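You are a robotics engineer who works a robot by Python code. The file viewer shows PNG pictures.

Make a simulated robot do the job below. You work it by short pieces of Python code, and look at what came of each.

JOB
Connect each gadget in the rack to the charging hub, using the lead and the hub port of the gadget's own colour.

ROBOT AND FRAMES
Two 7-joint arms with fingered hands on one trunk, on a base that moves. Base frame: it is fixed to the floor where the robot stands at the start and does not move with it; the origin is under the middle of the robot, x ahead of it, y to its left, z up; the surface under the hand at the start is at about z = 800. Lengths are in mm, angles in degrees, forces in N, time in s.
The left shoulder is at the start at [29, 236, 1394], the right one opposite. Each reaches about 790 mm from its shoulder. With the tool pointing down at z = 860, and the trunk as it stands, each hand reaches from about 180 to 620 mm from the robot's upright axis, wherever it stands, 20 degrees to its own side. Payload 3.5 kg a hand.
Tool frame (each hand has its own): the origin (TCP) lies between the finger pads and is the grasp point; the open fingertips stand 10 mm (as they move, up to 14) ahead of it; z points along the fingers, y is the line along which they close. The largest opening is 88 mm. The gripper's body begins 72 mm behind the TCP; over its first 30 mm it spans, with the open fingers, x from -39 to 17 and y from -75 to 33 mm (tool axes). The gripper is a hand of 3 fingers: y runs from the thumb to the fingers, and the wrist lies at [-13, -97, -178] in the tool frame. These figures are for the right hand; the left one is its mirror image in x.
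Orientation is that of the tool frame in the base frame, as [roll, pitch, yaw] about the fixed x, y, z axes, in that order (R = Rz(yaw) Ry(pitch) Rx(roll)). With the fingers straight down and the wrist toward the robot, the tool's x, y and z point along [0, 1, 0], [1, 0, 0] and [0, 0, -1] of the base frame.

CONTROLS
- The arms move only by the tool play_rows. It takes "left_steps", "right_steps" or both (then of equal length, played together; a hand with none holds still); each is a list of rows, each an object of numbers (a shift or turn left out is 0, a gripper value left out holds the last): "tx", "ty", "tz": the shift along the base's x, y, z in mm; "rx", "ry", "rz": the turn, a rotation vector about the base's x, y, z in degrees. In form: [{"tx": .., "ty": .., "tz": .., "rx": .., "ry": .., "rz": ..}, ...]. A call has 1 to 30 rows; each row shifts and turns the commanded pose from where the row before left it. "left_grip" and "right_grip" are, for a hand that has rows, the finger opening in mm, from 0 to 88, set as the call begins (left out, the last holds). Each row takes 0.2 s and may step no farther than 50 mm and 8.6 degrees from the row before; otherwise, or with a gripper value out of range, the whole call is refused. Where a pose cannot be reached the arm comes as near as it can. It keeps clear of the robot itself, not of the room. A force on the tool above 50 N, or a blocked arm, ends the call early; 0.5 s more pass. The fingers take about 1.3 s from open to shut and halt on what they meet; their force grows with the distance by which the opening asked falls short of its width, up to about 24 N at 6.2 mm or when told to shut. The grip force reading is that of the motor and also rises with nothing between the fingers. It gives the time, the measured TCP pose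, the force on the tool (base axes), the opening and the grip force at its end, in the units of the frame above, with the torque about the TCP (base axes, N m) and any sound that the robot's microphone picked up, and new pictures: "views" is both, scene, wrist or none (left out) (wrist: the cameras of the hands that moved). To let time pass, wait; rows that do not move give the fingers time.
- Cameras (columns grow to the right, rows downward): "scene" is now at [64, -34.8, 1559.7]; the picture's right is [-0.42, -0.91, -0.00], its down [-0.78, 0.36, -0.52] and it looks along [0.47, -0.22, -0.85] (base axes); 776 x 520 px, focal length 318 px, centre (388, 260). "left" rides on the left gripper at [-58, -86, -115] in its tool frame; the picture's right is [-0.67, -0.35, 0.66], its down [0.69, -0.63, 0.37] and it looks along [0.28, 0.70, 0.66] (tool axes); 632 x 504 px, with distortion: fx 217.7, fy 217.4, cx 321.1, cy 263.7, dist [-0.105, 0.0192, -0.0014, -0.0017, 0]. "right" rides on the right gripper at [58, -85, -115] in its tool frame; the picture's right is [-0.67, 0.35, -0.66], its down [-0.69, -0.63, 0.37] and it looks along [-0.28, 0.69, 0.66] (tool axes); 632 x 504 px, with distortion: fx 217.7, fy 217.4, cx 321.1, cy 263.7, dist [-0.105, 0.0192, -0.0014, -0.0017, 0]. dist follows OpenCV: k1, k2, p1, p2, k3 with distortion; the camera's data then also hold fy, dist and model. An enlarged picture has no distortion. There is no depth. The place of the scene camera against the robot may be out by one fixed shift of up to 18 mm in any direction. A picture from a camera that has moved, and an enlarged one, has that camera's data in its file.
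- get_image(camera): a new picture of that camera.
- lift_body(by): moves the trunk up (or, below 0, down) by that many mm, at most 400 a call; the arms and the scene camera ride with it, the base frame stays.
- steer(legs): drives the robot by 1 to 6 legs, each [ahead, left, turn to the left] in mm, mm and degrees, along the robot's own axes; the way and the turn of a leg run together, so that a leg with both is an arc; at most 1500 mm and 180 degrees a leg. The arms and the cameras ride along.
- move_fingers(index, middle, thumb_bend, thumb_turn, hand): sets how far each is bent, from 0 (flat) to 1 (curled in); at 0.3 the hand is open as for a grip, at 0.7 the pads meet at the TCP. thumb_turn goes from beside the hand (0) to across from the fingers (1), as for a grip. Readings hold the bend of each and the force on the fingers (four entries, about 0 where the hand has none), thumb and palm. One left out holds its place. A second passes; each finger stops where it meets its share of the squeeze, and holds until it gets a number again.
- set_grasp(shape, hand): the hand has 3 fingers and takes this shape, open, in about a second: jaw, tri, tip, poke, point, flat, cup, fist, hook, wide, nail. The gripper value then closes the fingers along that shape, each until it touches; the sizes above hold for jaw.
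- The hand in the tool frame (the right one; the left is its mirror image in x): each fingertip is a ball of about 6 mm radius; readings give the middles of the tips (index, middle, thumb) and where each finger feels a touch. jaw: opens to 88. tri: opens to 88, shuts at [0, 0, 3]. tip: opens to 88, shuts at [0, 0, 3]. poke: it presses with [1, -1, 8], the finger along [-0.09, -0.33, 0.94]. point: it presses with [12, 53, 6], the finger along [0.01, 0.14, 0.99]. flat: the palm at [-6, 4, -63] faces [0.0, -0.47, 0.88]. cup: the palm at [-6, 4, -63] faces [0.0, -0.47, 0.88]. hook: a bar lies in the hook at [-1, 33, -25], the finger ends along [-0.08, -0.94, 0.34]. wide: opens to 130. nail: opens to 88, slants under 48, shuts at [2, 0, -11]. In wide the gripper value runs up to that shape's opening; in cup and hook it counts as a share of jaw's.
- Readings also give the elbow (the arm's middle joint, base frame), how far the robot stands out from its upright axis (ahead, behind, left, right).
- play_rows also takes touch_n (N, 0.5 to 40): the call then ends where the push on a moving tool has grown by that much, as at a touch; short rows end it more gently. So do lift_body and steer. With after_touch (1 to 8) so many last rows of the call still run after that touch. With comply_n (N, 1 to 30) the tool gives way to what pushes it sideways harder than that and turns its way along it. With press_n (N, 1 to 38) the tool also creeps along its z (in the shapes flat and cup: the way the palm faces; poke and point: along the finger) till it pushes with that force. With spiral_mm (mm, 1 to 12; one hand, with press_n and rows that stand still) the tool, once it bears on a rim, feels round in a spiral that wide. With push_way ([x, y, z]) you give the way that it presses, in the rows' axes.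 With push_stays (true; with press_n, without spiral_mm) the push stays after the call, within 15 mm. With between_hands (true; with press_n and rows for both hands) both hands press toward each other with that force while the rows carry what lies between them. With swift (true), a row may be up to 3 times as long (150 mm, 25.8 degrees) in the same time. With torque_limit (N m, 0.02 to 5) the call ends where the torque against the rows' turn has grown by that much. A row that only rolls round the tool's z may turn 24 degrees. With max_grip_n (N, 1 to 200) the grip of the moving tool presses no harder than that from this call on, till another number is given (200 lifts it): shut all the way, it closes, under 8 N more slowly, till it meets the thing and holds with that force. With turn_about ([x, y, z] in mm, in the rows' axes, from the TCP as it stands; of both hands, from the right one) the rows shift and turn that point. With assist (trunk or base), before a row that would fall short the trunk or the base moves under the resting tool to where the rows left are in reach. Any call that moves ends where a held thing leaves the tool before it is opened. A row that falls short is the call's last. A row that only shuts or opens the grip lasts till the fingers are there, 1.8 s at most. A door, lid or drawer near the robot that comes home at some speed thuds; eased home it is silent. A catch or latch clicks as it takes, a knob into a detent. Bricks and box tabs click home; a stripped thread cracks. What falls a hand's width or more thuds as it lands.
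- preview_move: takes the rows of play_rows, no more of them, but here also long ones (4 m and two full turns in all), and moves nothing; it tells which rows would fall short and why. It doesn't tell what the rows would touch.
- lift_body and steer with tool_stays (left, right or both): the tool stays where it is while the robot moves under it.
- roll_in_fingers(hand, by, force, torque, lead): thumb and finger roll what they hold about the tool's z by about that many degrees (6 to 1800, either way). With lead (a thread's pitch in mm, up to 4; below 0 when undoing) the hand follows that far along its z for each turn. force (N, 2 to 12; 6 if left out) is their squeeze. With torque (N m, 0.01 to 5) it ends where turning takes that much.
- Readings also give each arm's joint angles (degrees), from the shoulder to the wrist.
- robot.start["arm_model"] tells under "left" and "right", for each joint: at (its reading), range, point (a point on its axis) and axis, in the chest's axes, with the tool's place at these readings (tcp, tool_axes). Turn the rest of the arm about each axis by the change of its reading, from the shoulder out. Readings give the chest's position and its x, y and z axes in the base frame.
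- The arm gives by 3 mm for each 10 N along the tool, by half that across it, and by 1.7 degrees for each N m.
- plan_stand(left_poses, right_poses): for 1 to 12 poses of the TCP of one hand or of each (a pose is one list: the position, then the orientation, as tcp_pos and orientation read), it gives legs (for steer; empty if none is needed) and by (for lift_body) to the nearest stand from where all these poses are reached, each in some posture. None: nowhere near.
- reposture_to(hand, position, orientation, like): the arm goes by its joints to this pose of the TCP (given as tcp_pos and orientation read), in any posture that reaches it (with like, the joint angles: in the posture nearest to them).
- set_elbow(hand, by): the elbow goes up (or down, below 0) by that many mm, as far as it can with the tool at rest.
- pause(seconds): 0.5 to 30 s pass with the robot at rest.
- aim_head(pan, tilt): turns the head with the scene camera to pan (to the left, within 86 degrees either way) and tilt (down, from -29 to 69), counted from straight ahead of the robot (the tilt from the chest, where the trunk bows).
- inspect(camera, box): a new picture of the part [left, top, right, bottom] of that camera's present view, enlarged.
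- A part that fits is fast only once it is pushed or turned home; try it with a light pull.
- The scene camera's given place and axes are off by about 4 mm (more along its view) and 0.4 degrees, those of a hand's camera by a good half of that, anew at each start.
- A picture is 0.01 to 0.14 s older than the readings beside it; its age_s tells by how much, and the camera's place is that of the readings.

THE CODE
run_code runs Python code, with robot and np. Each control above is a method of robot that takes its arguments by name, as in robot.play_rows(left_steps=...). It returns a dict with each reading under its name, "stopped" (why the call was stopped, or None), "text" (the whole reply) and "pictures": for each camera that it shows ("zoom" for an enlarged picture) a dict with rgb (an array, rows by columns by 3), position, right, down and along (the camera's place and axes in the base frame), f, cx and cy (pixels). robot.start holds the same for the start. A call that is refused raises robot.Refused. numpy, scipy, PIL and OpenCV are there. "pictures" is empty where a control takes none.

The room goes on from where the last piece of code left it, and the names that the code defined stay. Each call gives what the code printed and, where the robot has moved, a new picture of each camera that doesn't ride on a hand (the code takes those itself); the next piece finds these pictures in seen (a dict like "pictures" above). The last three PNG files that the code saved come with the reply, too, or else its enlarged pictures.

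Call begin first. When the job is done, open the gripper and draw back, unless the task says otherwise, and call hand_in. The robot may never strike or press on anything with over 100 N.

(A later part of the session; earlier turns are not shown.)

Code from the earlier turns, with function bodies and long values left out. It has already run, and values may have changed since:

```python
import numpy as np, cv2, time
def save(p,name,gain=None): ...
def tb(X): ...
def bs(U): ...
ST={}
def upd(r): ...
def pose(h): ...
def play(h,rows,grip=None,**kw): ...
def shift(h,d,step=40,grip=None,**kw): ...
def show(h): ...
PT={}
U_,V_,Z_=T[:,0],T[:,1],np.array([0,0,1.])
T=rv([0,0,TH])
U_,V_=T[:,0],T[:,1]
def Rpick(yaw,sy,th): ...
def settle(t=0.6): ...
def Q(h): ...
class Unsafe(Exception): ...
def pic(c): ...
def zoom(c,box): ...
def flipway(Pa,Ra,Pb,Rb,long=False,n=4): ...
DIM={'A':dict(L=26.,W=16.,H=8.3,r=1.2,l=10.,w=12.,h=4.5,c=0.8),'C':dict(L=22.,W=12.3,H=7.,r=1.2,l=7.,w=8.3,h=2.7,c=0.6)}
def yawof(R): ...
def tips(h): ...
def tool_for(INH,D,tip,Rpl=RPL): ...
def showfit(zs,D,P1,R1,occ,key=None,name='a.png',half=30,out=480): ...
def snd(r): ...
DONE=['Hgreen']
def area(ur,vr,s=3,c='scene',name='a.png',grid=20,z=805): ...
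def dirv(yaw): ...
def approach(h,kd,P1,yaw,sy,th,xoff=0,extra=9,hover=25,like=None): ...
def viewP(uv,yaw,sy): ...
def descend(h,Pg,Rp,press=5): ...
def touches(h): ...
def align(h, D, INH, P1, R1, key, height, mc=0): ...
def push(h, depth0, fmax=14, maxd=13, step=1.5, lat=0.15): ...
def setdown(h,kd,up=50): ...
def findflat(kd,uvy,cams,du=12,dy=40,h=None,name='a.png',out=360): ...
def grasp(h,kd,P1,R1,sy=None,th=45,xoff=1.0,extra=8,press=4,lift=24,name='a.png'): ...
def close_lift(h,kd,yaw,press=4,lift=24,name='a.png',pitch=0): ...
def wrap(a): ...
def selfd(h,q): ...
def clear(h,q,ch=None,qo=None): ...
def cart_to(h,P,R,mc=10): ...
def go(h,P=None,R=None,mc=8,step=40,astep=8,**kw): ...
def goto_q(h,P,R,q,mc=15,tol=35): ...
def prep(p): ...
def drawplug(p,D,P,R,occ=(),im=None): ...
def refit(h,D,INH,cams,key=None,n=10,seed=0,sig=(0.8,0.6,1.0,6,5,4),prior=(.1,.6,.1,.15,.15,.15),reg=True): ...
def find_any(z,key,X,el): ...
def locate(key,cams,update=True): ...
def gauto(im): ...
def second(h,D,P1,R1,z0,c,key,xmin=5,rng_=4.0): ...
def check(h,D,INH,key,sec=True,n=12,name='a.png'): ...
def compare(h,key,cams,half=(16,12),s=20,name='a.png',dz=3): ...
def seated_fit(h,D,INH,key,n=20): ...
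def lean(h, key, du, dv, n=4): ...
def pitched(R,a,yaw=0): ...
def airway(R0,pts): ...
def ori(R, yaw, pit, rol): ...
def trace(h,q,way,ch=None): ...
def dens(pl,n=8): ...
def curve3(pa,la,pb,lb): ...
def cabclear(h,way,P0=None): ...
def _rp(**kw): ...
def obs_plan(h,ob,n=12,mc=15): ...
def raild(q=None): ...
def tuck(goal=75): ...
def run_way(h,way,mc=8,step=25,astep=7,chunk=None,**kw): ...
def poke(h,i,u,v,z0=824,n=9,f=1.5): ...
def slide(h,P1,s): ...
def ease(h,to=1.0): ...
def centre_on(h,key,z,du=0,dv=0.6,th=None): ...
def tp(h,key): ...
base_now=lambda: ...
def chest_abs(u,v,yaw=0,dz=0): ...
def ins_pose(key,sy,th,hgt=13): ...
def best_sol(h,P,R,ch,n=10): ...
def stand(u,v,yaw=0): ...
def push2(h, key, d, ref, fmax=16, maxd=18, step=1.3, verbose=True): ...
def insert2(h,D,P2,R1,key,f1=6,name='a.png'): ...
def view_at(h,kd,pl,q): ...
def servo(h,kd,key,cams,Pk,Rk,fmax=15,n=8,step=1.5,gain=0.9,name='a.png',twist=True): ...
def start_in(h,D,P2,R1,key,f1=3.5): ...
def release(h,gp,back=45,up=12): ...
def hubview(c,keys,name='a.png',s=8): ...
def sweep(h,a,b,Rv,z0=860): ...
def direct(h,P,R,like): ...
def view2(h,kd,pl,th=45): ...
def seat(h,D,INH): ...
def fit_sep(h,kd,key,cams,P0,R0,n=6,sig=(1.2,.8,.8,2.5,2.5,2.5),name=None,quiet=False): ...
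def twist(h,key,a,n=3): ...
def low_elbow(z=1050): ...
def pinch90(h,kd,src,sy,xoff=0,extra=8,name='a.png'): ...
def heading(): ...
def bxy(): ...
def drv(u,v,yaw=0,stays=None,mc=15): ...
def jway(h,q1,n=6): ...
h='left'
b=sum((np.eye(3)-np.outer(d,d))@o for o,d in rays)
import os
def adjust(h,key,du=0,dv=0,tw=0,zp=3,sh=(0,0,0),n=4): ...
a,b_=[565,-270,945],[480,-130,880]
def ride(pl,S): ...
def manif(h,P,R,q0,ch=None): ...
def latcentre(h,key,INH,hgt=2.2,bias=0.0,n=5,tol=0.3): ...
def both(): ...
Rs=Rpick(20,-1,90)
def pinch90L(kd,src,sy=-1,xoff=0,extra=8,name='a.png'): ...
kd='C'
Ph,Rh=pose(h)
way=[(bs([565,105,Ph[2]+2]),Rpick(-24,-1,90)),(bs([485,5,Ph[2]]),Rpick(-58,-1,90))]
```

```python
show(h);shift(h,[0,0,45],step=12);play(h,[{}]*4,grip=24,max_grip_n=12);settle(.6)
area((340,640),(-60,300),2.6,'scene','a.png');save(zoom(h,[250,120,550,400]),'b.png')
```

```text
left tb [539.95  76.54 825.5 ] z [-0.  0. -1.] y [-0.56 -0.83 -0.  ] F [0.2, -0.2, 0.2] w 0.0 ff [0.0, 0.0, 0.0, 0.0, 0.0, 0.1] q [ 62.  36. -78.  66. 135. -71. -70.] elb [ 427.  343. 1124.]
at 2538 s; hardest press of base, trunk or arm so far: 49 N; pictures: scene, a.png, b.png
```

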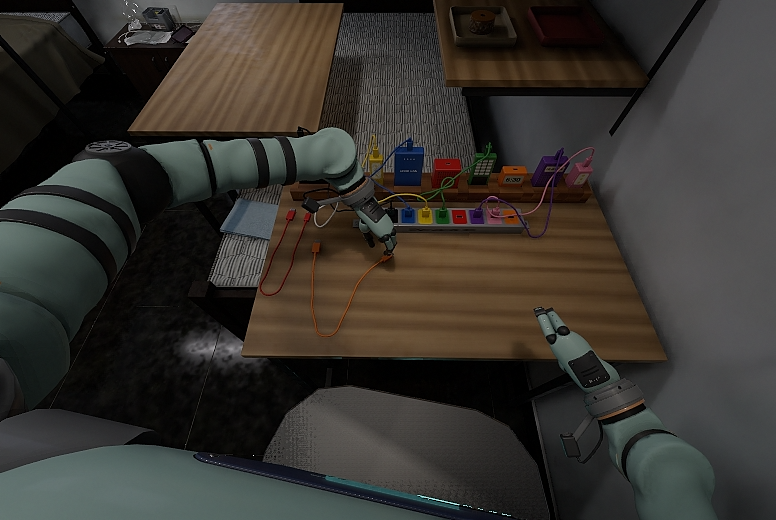

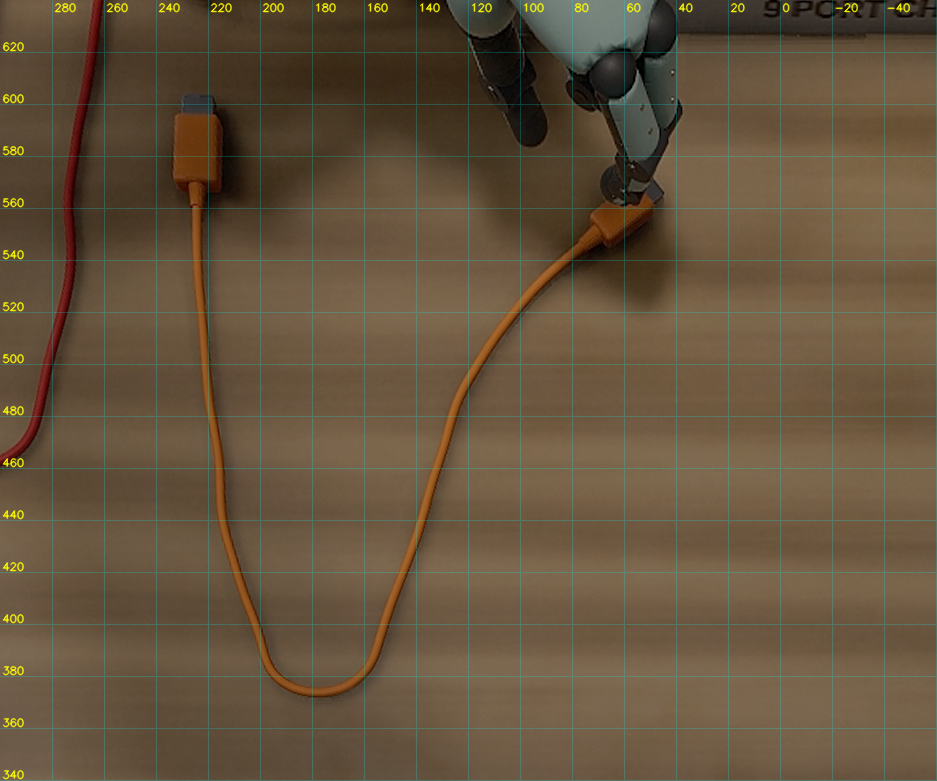

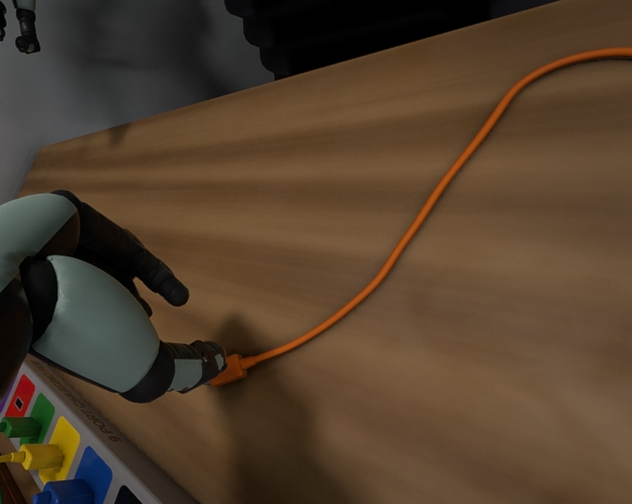

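```python
kd='C';D=DIM[kd];key='Gorange';pl=(556,62,-58);TH=52
shift(h,bs([-30,20,45]),step=20);upd(robot.set_grasp(shape='nail',hand=h));play(h,[{}]*5,grip=20,max_grip_n=200)
Pv=viewP(pl[:2],pl[2],1);Rv=Rpick(pl[2],1,TH);Ph,Rh=pose(h)
mids=[(bs([500,110,915]),Rpick(-160,1,85)),(bs([510,100,905]),Rpick(-115,1,70))]
way=flipway(Ph,Rh,*mids[0],False,2)+[mids[1],(Pv+[0,0,40],Rv),(Pv,Rv),(bs([556,62,800]),Rv)]
trace(h,Q(h),way)
```

```text
[504. 103. 915.] True (21, 'cam-forearm') 33 [ 67.  58. -82. 101. 120. -47. -34.]
[500. 110. 915.] True (150, 'thumb-table') 32 [ 71.  63. -92. 112.  84. -30.  16.]
[510. 100. 905.] True (126, 'knuckle-plugHwhite') 26 [ 50.  61. -72. 118.  48. -49.  89.]
[554.  99. 878.] True (98, 'knuckle-hub') 25 [ 25.  37. -51. 113.  18. -87. 147.]
[554.  99. 838.] True (61, 'knuckle-table') 23 [ 24.  36. -55. 106.  12. -80. 149.]
[556.  62. 800.] True (23, 'knuckle-table') 21 [ 26.  28. -58.  95.   6. -76. 151.]
at 2543 s; hardest press of base, trunk or arm so far: 49 N; pictures: scene
```

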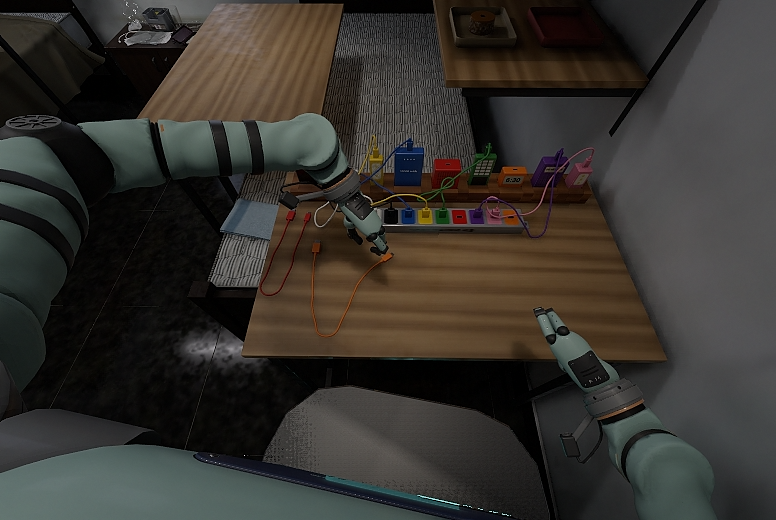

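```python
run_way(h,way[:4],step=25,astep=7,chunk=5)
P1,R1,rl=view2(h,kd,pl,th=TH);print(rl)
INH=grasp(h,kd,P1,R1,th=TH,xoff=0);show(h);print('in-hand angle',np.degrees(np.arccos(INH[1][2,0])))
```

```text
found C [557.54  61.72] -52.1 [0.99 0.99 0.99]
fit6 [557.18  61.68 805.68] [ -4.1   1.3 -51.4] [0.99 0.99 0.99]
-4.133142445262513
STOP stopped in row 9 (left hand): the force on the tool changed by as much as was asked; the commanded pose now lies on the row's line, as far along as the tool got
tips [570.77  70.38 806.67 544.58  50.77 807.79] F [0.31 0.72 2.62] [1.0, 0.5, 0.0, 0.0, 2.2, 0.1]
 touches [[569.7, 70.2, 800.4], [548.2, 74.5, 806.2], [543.8, 49.4, 799.5]]
closed [564.86  64.45 805.56 546.75  51.75 806.05] 8.8 [9.0, 0.0, 0.1, 0.0, 9.2, 0.1]
fit [0.96 0.95 0.94] [0.97] moved [ 0.27  1.03 -1.93] [-3.8 -0.1 -1. ] tips [[0.5, 10.2, 2.3], [-2.3, -11.1, 1.3]] reg []
 w 7.3 10.8
left tb [561.35  57.94 820.  ] z [ 0.38 -0.49 -0.78] y [0.79 0.61 0.  ] F [-0.2, -1.1, -0.5] w 7.3 ff [10.8, 0.0, 0.0, 0.0, 10.9, 0.0] q [ 22.  22. -50.  97.   4. -83. 148.] elb [273. 345. 971.]
in-hand angle 51.77266521219813
at 2565 s; hardest press of base, trunk or arm so far: 49 N; pictures: scene, b.png, a.png
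```

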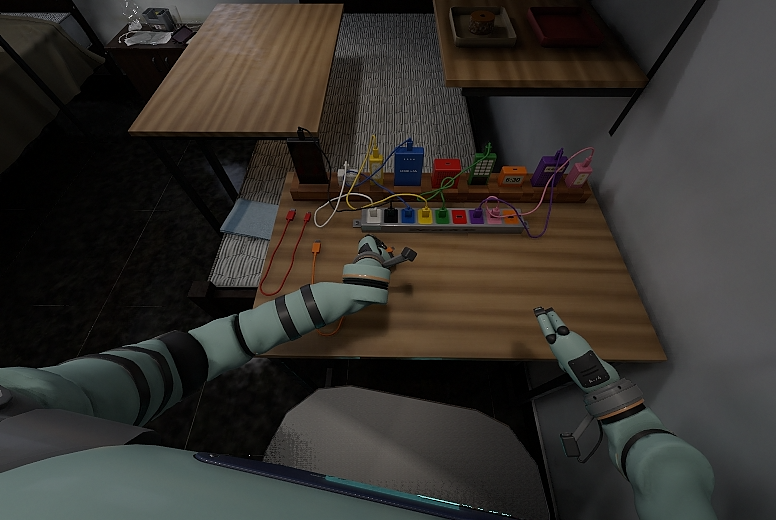

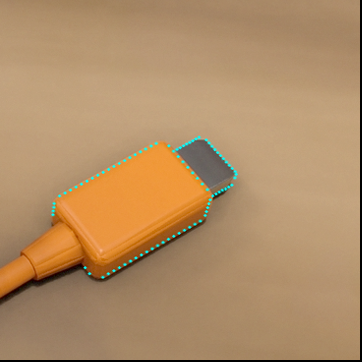

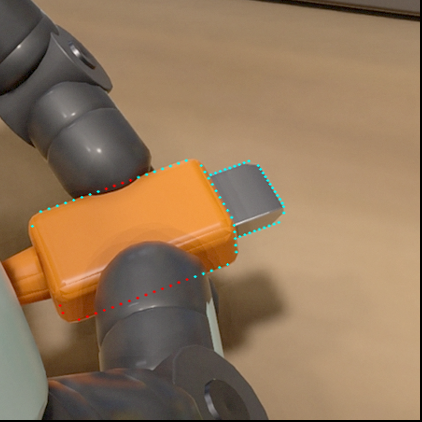

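```python
play(h,[{}],max_grip_n=15);go(h,bs([545,70,860]),pose(h)[1],step=10)
drv(85,0,-12);drv(85,0,-35)
upd(robot.aim_head(pan=33,tilt=53))
drv(88,-5,-56);show(h);print(raild(),clear('right',Q('right')))
area((340,640),(-400,200),1.7,'scene','a.png')
```

```text
steer [ 23. -53.  -3.] None now [87. -8.] -12.0
steer [ -5.   7. -23.] None now [86.  3.] -35.8
steer [  7.  -4. -20.] None now [93. -2.] -56.1
left tb [ 424.87 -331.06  857.5 ] z [-0.09 -0.61 -0.79] y [ 0.99 -0.15  0.  ] F [-0.4, 0.2, 0.0] w 7.8 ff [6.5, 0.1, 0.0, 0.0, 6.5, 0.1] q [ 19.  24. -46. 108.   9. -92. 145.] elb [439.  72. 967.]
233.28685990742105 (67.16105558577632, 'cam-trunk')
at 2573 s; hardest press of base, trunk or arm so far: 49 N; pictures: scene, a.png
```

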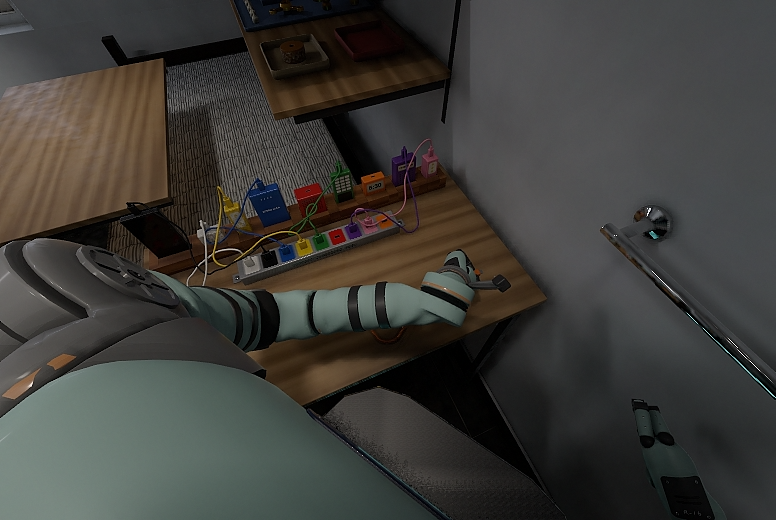

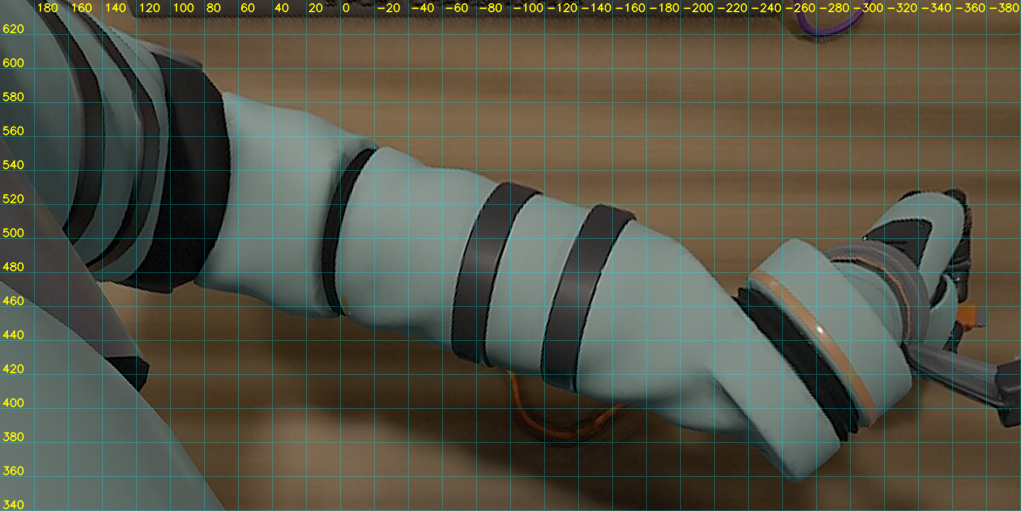

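```python
Ph,Rh=pose(h);Pt,Rt=tool_for(INH,D,PT[key]+[0,0,26])
way=flipway(Ph,Rh,bs([570,-270,935]),Rt,False,5)+[(Pt-U_*60+[0,0,12],Rt),(Pt,Rt),(Pt-[0,0,33],Rt)]
trace(h,Q(h),way);print(cabclear(h,way))
run_way(h,way[:6],step=18,astep=6,chunk=4);settle(.6);show(h)
INH,P1,R1,zs,occ=refit(h,D,INH,[h],key,n=16);showfit(zs,D,P1,R1,occ,key,name='a.png',half=35)
save(zoom(h,[200,130,560,470]),'b.png')
```

```text
[ 454. -319.  873.] True (88, 'thumb-table') 32 [ 25.  31. -50. 110.  16. -96. 129.]
[ 483. -307.  888.] True (102, 'thumb-table') 31 [ 31.  39. -55. 113.  21. -98. 113.]
[ 512. -294.  904.] True (69, 'cam-forearm') 29 [ 38.  46. -61. 115.  24. -97.  97.]
[ 541. -282.  920.] True (63, 'cam-forearm') 27 [ 45.  53. -69. 117.  25. -93.  80.]
[ 570. -270.  935.] True (56, 'cam-forearm') 25 [ 51.  60. -77. 119.  23. -88.  62.]
[ 710. -244.  933.] True (59, 'cam-forearm') 28 [ 54.  73. -80. 103.  13. -54.  55.]
[ 770. -244.  921.] True (26, 'thumb-Ggreen') 47 [ 54.  71. -81.  89.   8. -39.  52.]
[ 770. -244.  888.] True (14, 'thumb-Ggreen') 60 [ 51.  67. -80.  84.   2. -38.  55.]
[(158, 'purple', 'knuckle'), (158, 'purple', 'knuckle'), (156, 'purple', 'thumb'), (138, 'purple', 'thumb'), (122, 'purple', 'thumb'), (54, 'pink', 'thumb'), (26, 'pink', 'cam'), (1, 'pink', 'cam')]
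left tb [ 709.85 -246.31  933.  ] z [ 0.78 -0.06 -0.62] y [-0.07 -1.    0.02] F [-0.4, -0.4, -0.2] w 7.7 ff [6.3, 0.1, 0.0, 0.0, 6.2, 0.0] q [ 52.  73. -77. 104.  14. -55.  54.] elb [ 606.  110. 1197.]
fit [0.95 0.95 0.95] [0.95] moved [0.81 0.02 0.22] [-1.7 -2.5  3.3] tips [[-0.1, 9.0, 2.1], [-1.2, -10.6, 1.2]] reg [array([-0.1 , -0.83,  0.7 ])]
  tip-port [-62.94  -2.86  38.83] ang [-1.9 -2.3  3.2]
at 2584 s; hardest press of base, trunk or arm so far: 49 N; pictures: scene, a.png, b.png
```

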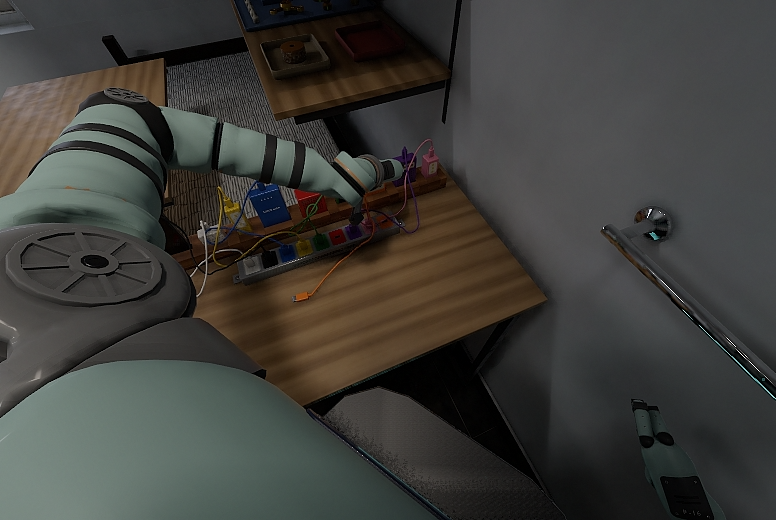

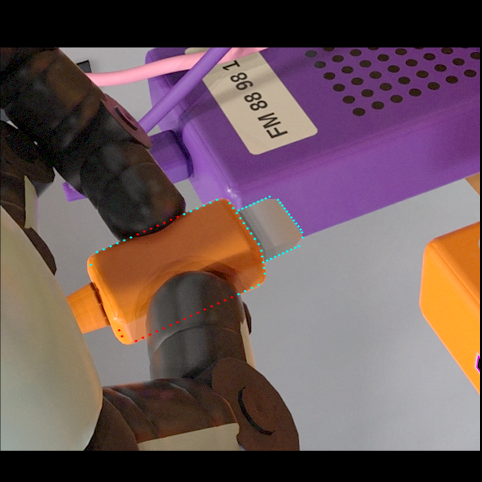

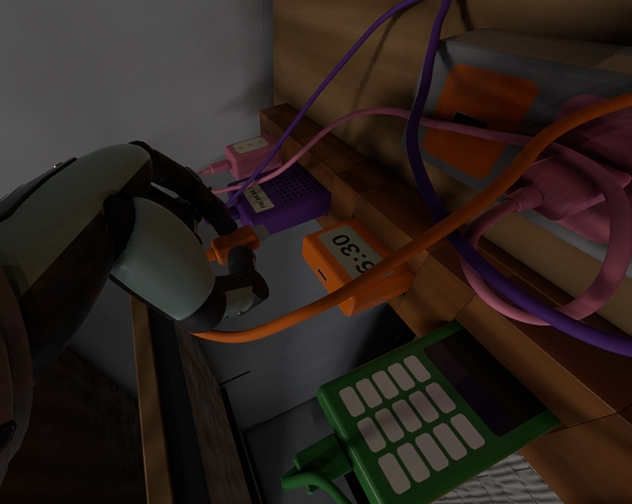

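```python
align(h,D,INH,P1,R1,key,30)
INH,P1,R1,zs,occ=refit(h,D,INH,[h],key,n=12)
align(h,D,INH,P1,R1,key,12)
INH,P1,R1,P2=check(h,D,INH,key,sec=False,n=12,name='b.png');save(pic(h),'a.png');show(h);print('alpha',np.degrees(np.arccos(INH[1][2,0])),tb(pic(h)['position']))
```

```text
fit [0.9  0.89 0.89] [0.89] moved [-0.13 -0.35  0.36] [1.  0.7 0.2] tips [[0.1, 9.3, 1.6], [-1.1, -10.3, 1.0]] reg [array([-0.1 ,  0.17, -0.38])]
  tip-port [ 0.95 -0.14 29.59] ang [1.2 0.4 0.2]
fit [0.89 0.89 0.89] [0.88] moved [ 0.12  0.29 -0.38] [ 0.1 -0.4 -0.4] tips [[-0.1, 9.0, 1.9], [-1.1, -10.5, 1.4]] reg [array([-0.14, -1.02,  1.39])]
  tip-port [-0.08  0.72 12.94] ang [-0.  -0.2 -0.3]
left tb [ 771.02 -244.78  909.2 ] z [ 0.8  -0.04 -0.59] y [-0.08 -1.   -0.04] F [-0.9, -1.3, -0.4] w 7.4 ff [6.3, 0.1, 0.0, 0.0, 6.3, 0.1] q [ 54.  70. -81.  89.   9. -41.  48.] elb [ 605.   96. 1188.]
alpha 53.77274353577551 [ 650.31 -152.24  933.67]
at 2588 s; hardest press of base, trunk or arm so far: 49 N; pictures: scene, b.png, a.png
```

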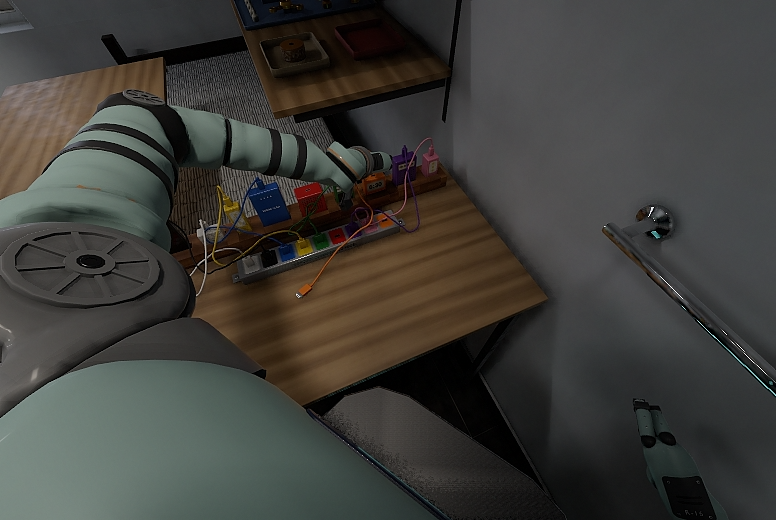

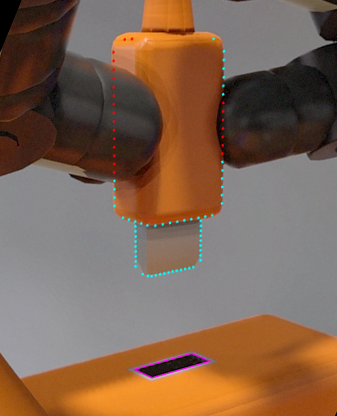

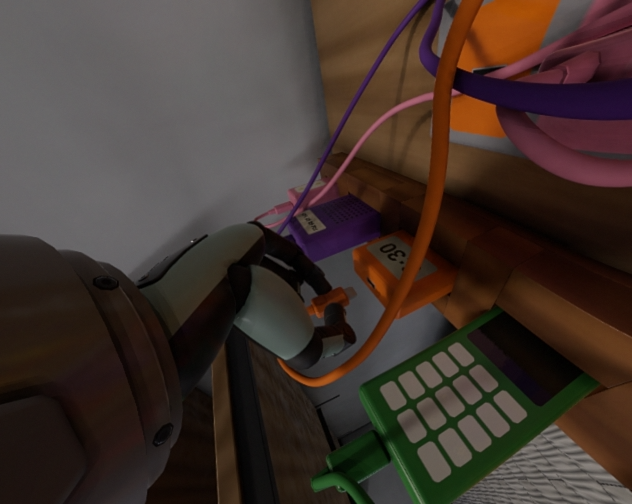

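```python
INH,hg=latcentre(h,key,INH,hgt=2.3,tol=0.3,n=5);compare(h,key,[h],half=(14,18),s=22,dz=9);print(tp(h,key))
```

```text
fit [0.88 0.88 0.88] [0.88] moved [ 0.01 -0.01  0.01] [1.8 0.3 0.3] tips [[-0.1, 9.1, 1.6], [-1.2, -10.5, 1.8]] reg [array([-0.13, -0.99,  1.38])]
  tip-port [ 0.02  0.66 12.92] ang [ 1.8  0.1 -0. ]
   lat -0.53 height 12.92
fit [0.93 0.93 0.92] [0.93] moved [ 0.14 -0.07  0.07] [-1.8 -3.7 -2.5] tips [[-0.5, 9.1, 1.9], [-0.8, -10.5, 1.4]] reg [array([ 0.28,  0.53, -0.38])]
  tip-port [-1.71  1.33  1.84] ang [ 0.1 -3.4 -2.5]
   lat 0.03 height 1.84
left right is [-0.62 -0.78  0.  ] view [ 0.76 -0.6  -0.23]
[[-2.4, -8.0, 19.8], [-1.8, 11.6, 21.0]]
at 2590 s; hardest press of base, trunk or arm so far: 49 N; pictures: scene, a.png
```

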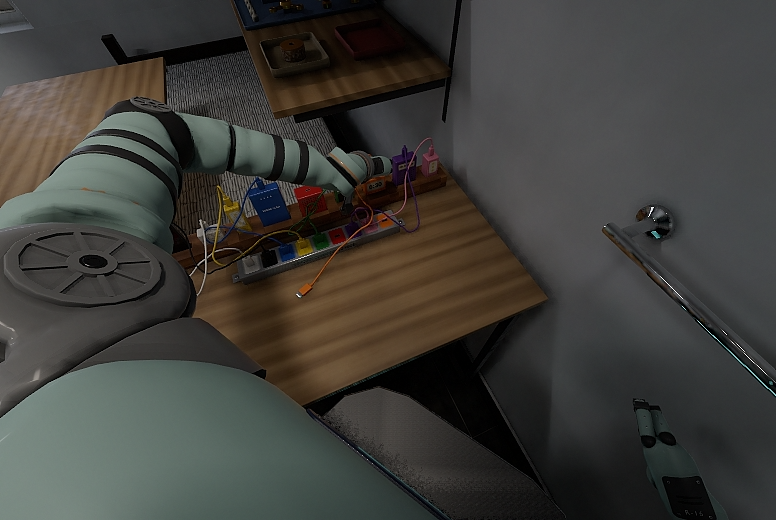

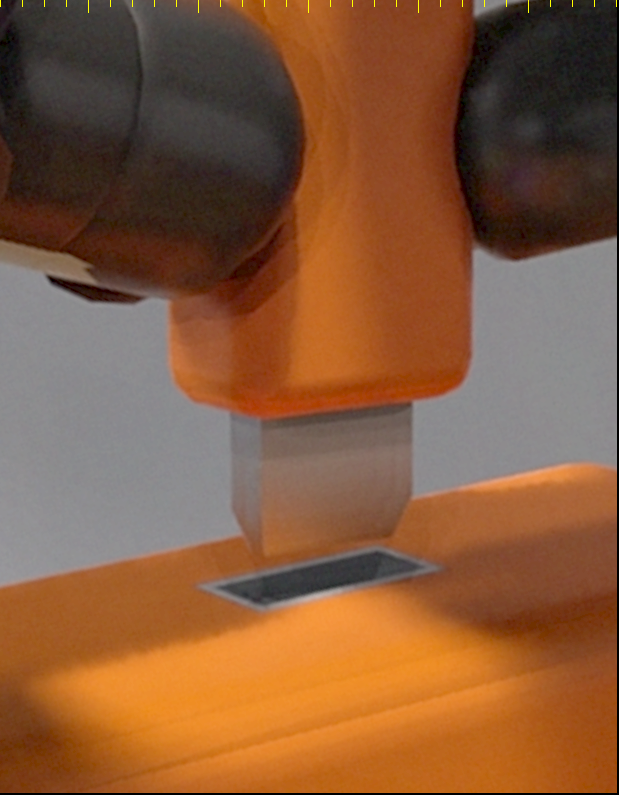

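```python
adjust(h,key,0,0,5,zp=3,sh=(0.6,-0.5,0.5));settle(.5)
INH,hg=latcentre(h,key,INH,hgt=2.3,tol=0.3,n=4)
compare(h,key,[h],half=(11,12),s=22,dz=6,name='b.png')
d,sn=push(h,hg,fmax=1.3,step=0.7,maxd=2.5,lat=0.0)
compare(h,key,[h],half=(11,12),s=22,dz=6);print(tp(h,key));both()
```

```text
F [-0.08  0.3  -0.28] [] [[-0.5, -10.4, 20.6], [-1.7, 9.1, 21.7]]
fit [0.9 0.9 0.9] [0.9] moved [ 0.3  -0.09  0.23] [-2.3 -5.6 -4.4] tips [[-1.4, 9.0, 2.2], [-0.2, -10.5, 0.8]] reg [array([0.09, 0.13, 0.02])]
  tip-port [-2.75  2.43  2.34] ang [-7.1 -9.8 -6.2]
   lat -0.50 height 2.34
fit [0.93 0.93 0.93] [0.93] moved [-0.18 -0.03  0.06] [-0.2  1.7  1.6] tips [[-1.0, 9.1, 2.1], [-0.3, -10.5, 0.7]] reg [array([-0.96, -1.22, -0.43])]
  tip-port [-3.27  1.42  2.34] ang [-7.5 -8.  -4.9]
   lat 0.61 height 2.34
fit [0.93 0.93 0.93] [0.93] moved [ 0.   -0.01  0.04] [-0.2  0.1  0. ] tips [[-1.0, 9.1, 2.1], [-0.3, -10.5, 0.6]] reg [array([-0.96, -1.21, -0.44])]
  tip-port [-3.26  1.43  2.33] ang [-7.8 -7.8 -4.9]
   lat 0.60 height 2.33
fit [0.92 0.92 0.92] [0.92] moved [ 0.02 -0.02 -0.06] [-0.  -0.4 -0.3] tips [[-1.0, 9.1, 2.2], [-0.3, -10.4, 0.7]] reg [array([-0.68, -1.08,  0.12])]
  tip-port [-2.99  2.35  2.31] ang [-7.8 -8.2 -5.1]
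   lat -0.31 height 2.31
left right is [-0.55 -0.84  0.  ] view [ 0.81 -0.53 -0.26]
1.6:[0.0, 0.2, 0.3] 0.9:[-0.0, -0.4, 0.3] 0.2:[0.4, -0.4, 0.3] -0.5:[-0.2, 0.3, 1.2] -1.2:[0.0, -0.5, 1.5] [] w 7.5 6.4
left right is [-0.55 -0.84  0.  ] view [ 0.81 -0.53 -0.24]
[[-1.7, -10.2, 17.5], [-3.0, 9.4, 18.6]]
at 2604 s; hardest press of base, trunk or arm so far: 49 N; pictures: scene, a.png
```

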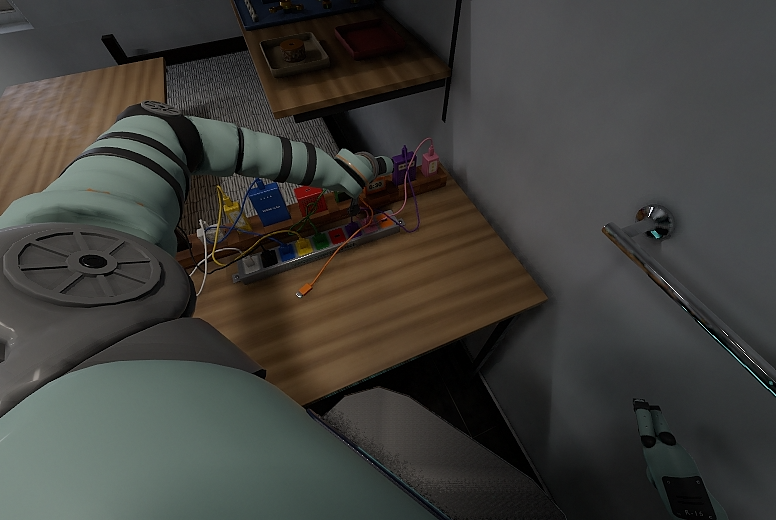

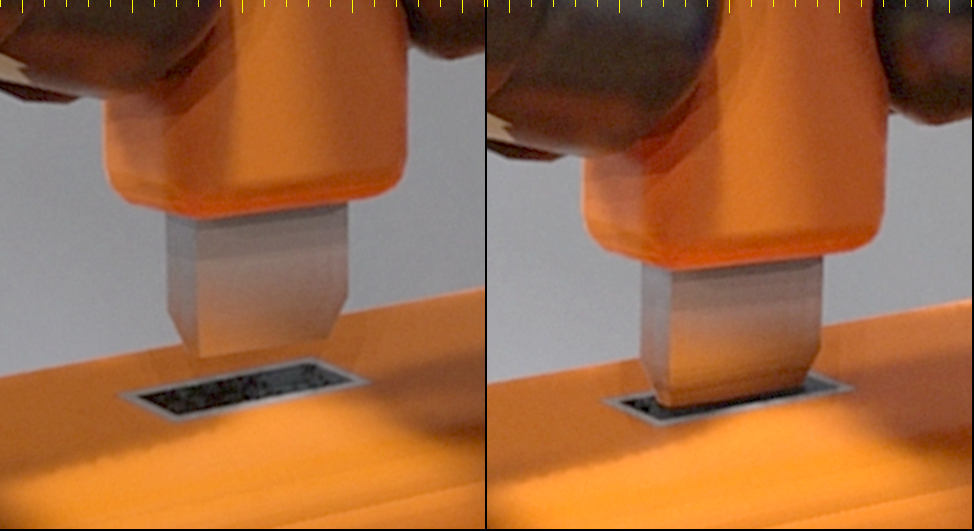

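```python
import inspect as _i
compare(h,key,[h],name='b.png');print(tp(h,key))
d,sn=push(h,0,fmax=2.6,step=.6,maxd=1.7,lat=0)
compare(h,key,[h]);both();print(tp(h,key))
```

```text
left right is [-0.55 -0.84  0.  ] view [ 0.81 -0.53 -0.26]
[[-1.7, -10.2, 17.5], [-3.0, 9.4, 18.6]]
-0.6:[-0.2, -0.9, 1.9] -1.2:[0.4, -0.6, 2.1] -1.8:[-0.2, -0.3, 1.0] [] w 6.9 7.3
left right is [-0.55 -0.83  0.  ] view [ 0.81 -0.54 -0.25]
[[-1.8, -9.2, 15.1], [-2.6, 12.0, 15.6]]
at 2608 s; hardest press of base, trunk or arm so far: 49 N; pictures: scene, a.png
```

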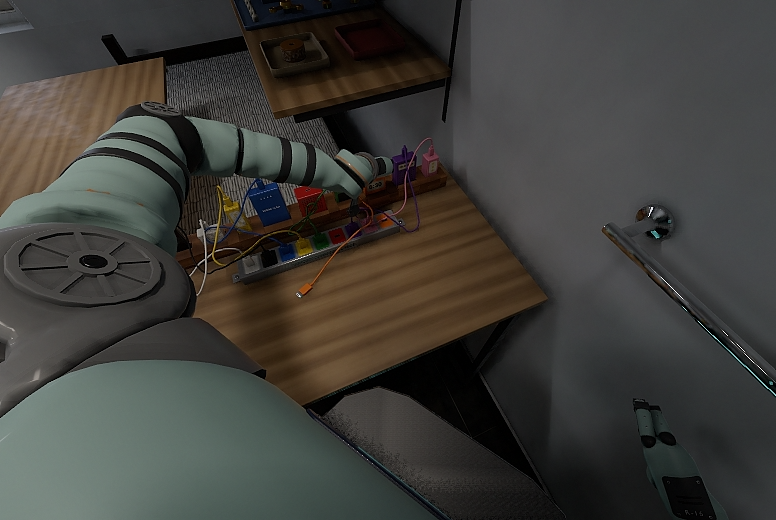

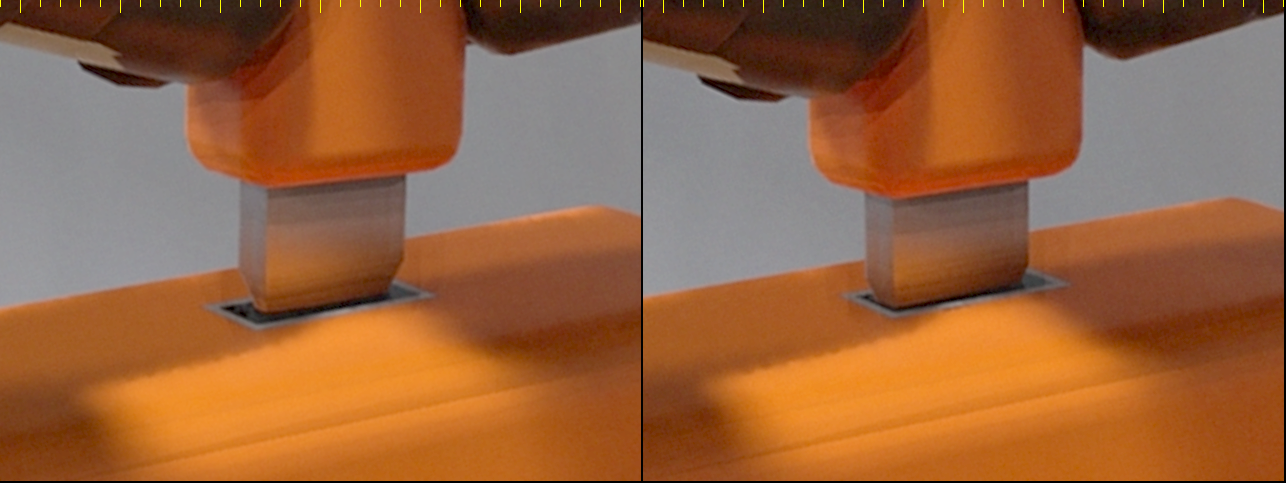

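```python
d,sn=push(h,-1.8,fmax=4.5,step=.8,maxd=4.1,lat=0.1)
compare(h,key,[h]);print(tp(h,key))
```

```text
-2.6:[0.1, -0.6, 2.5] -3.4:[0.4, -1.0, 4.1] -4.2:[0.6, -0.7, 4.4] [] w 7.4 14.5
left right is [-0.54 -0.84  0.  ] view [ 0.82 -0.52 -0.25]
[[-2.4, -11.0, 12.7], [-2.6, 9.7, 18.7]]
at 2611 s; hardest press of base, trunk or arm so far: 49 N; pictures: scene, a.png
```

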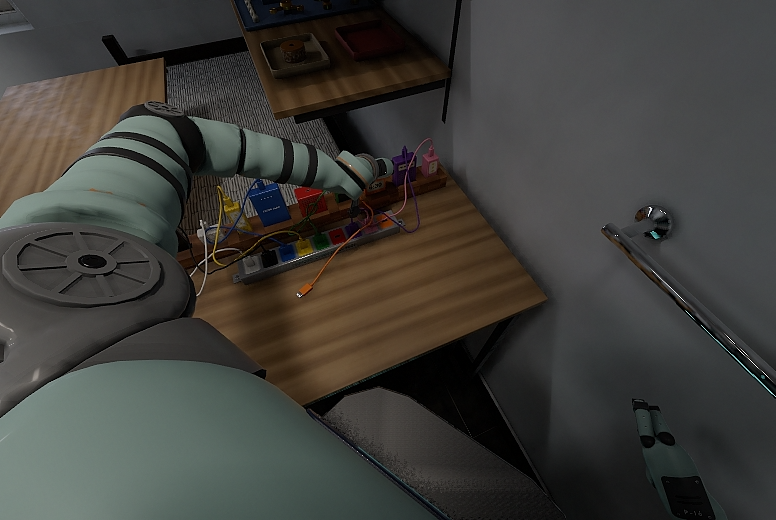

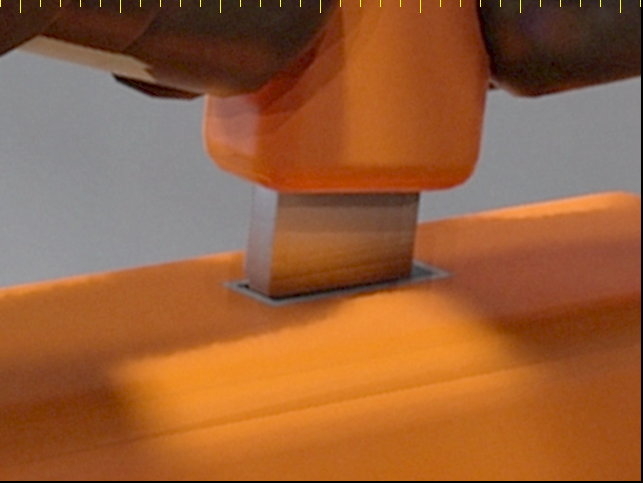

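```python
adjust(h,key,du=0.5,dv=3,zp=0,sh=(0,0,-0.4));compare(h,key,[h])
```

```text
F [-0.32  1.18  5.02] [] [[-2.1, -7.4, 14.7], [-4.0, 11.4, 14.6]]
left right is [-0.56 -0.83  0.  ] view [ 0.81 -0.55 -0.21]
at 2613 s; hardest press of base, trunk or arm so far: 49 N; pictures: scene, a.png
```

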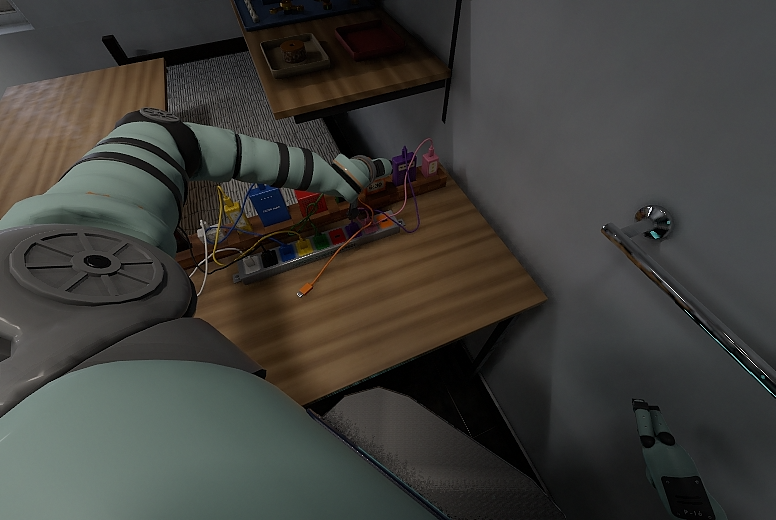

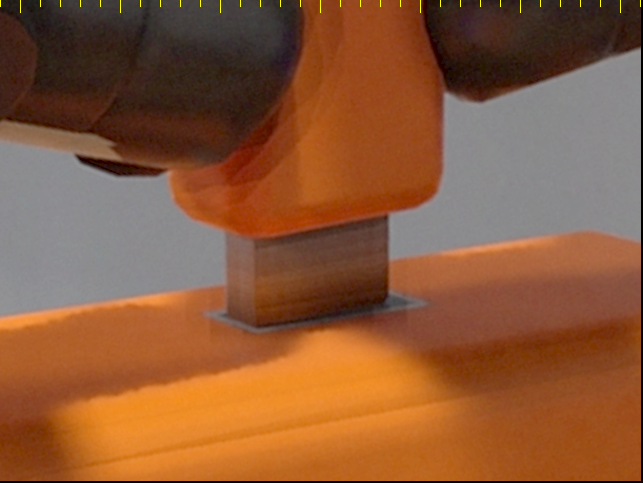

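```python
d,sn=push(h,-4.2,fmax=7.5,step=.8,maxd=6.5,lat=0.1)
compare(h,key,[h]);print(tp(h,key))
```

```text
-5.0:[-0.1, 0.9, 6.0] -5.8:[-0.2, 0.9, 6.9] -6.6:[-0.6, -0.7, 5.8] [] w 6.8 15.3
left right is [-0.56 -0.83  0.  ] view [ 0.81 -0.55 -0.2 ]
[[-4.3, -8.4, 12.1], [-3.9, 10.8, 13.0]]
at 2615 s; hardest press of base, trunk or arm so far: 49 N; pictures: scene, a.png
```

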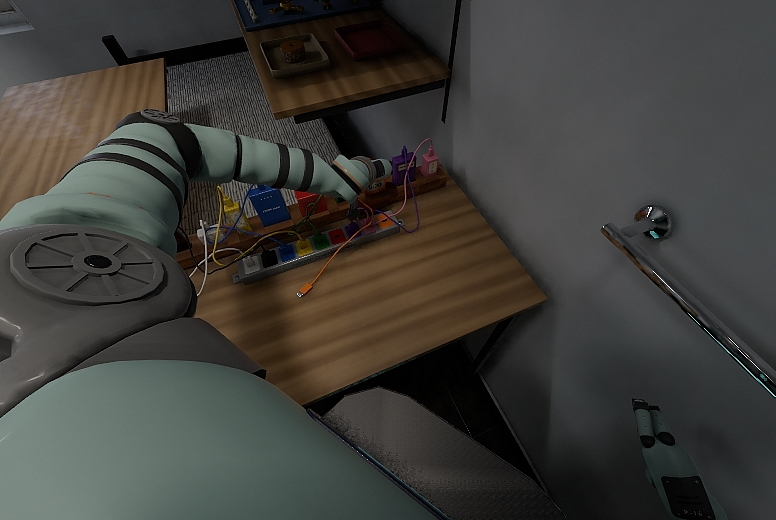

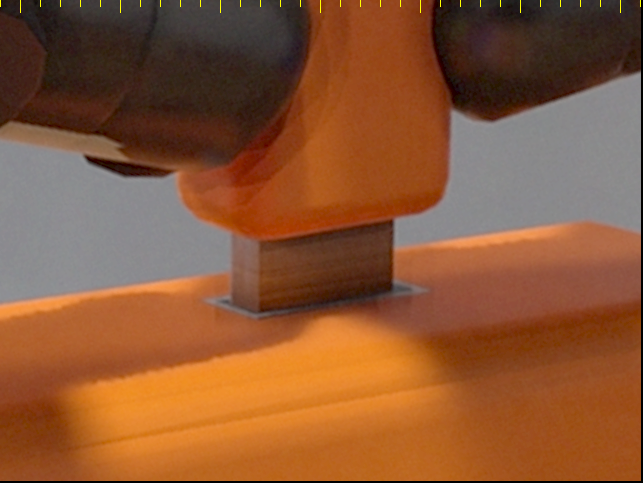

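```python
play(h,[{}]*2,max_grip_n=18)
d,sn=push(h,-6.6,fmax=10,step=1.0,maxd=9.5,lat=0.1)
compare(h,key,[h]);print(tp(h,key))
```

```text
-7.6:[-0.8, -0.6, 8.2] -8.6:[-0.8, -0.2, 9.0] -9.6:[-0.7, -0.8, 8.8] [] w 7.0 17.7
left right is [-0.55 -0.83  0.  ] view [ 0.82 -0.54 -0.19]
[[-3.4, -9.4, 11.1], [-3.0, 10.0, 12.2]]
at 2619 s; hardest press of base, trunk or arm so far: 49 N; pictures: scene, a.png
```

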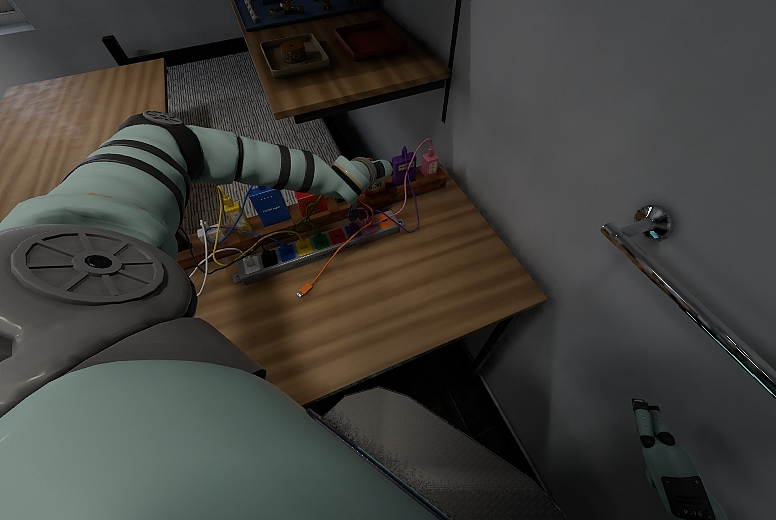

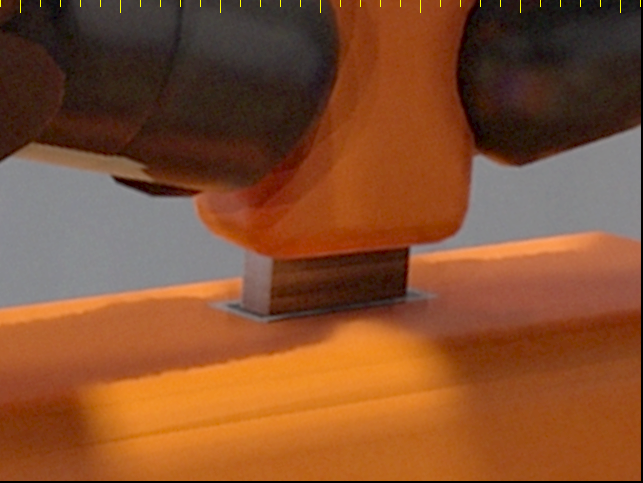

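```python
adjust(h,key,du=0.8,dv=1.3,zp=0,sh=(0.3,0,-0.5));compare(h,key,[h],name='b.png')
d,sn=push(h,-10,fmax=12.5,step=1.0,maxd=13.9,lat=0.1)
compare(h,key,[h]);both();print(tp(h,key))
```

```text
F [-0.86 -0.64 10.63] [] [[-3.5, -8.7, 11.1], [-3.2, 11.1, 11.4]]
left right is [-0.57 -0.82  0.  ] view [ 0.81 -0.56 -0.18]
-11.0:[-0.6, 0.4, 10.4] -12.0:[-0.8, 0.1, 8.2] ['heard: snap'] w 6.9 16.9
left right is [-0.57 -0.82  0.  ] view [ 0.81 -0.56 -0.18]
[[-1.6, -8.3, 11.0], [-2.3, 10.2, 11.0]]
at 2622 s; hardest press of base, trunk or arm so far: 49 N; pictures: scene, a.png
```

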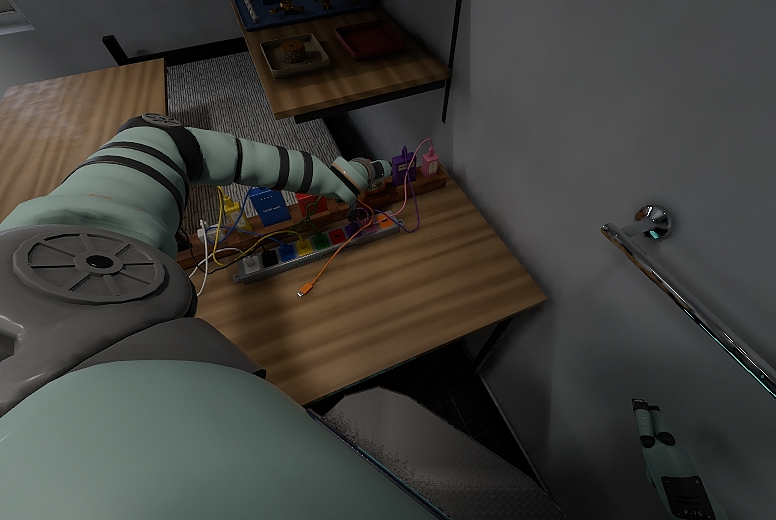

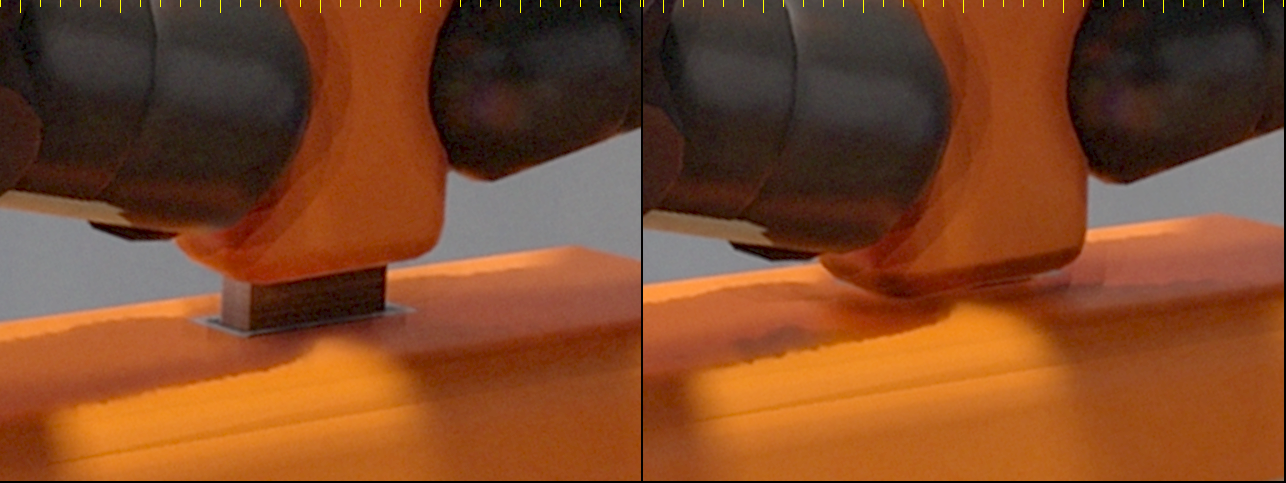

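```python
r=play(h,[dict(tz=-0.4)]*2+[{}]*2);print('home',r[h+'_mean force'][2],snd(r));ease(h,4.5)
play(h,[{}]*3,grip=18);print('open F',tb(ST[h+'_mean force']),ST[h+'_finger forces'])
compare(h,key,[h],name='b.png')
Ph,Rh=pose(h);print(tb(Ph),tb(Rh[:,2]),Q(h) if 'Q' in globals() and callable(Q) else '')
shift(h,[0,0,2],step=2);r=shift(h,-Rh[:,2]*45,step=8,touch_n=4);settle(.5);print(snd(r),r['stopped'])
compare(h,key,[h],half=(24,18),s=13.34);
a=cv2.imread('a.png');b=cv2.imread('b.png');cv2.imwrite('a.png',np.hstack([b,cv2.resize(a,(640,480))]));os.remove('b.png')
DONE.append(key)
```

```text
home 9.68 []
eased 4.44
open F [-0.18  0.11  1.08] [0.1, 0.5, 0.0, 0.1, 0.0, 0.0]
left right is [-0.57 -0.83  0.  ] view [ 0.81 -0.56 -0.17]
[ 770.54 -244.2   884.7 ] [ 0.79 -0.02 -0.61] [ 49.   66.3 -77.2  85.2   4.2 -44.1  56.6]
[] None
left right is [-0.47 -0.88  0.  ] view [ 0.84 -0.45 -0.29]
Traceback (most recent call last):
  File "code442", line 7, in <module>
    a=cv2.imread('a.png');b=cv2.imread('b.png');cv2.imwrite('a.png',np.hstack([b,cv2.resize(a,(640,480))]));os.remove('b.png')
                                                                    ~~~~~~~~~^^^^^^^^^^^^^^^^^^^^^^^^^^^^^
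ValueError: all the input array dimensions except for the concatenation axis must match exactly, but along dimension 0, the array at index 0 has size 483 and the array at index 1 has size 480
at 2630 s; hardest press of base, trunk or arm so far: 49 N; pictures: scene, b.png, a.png
```

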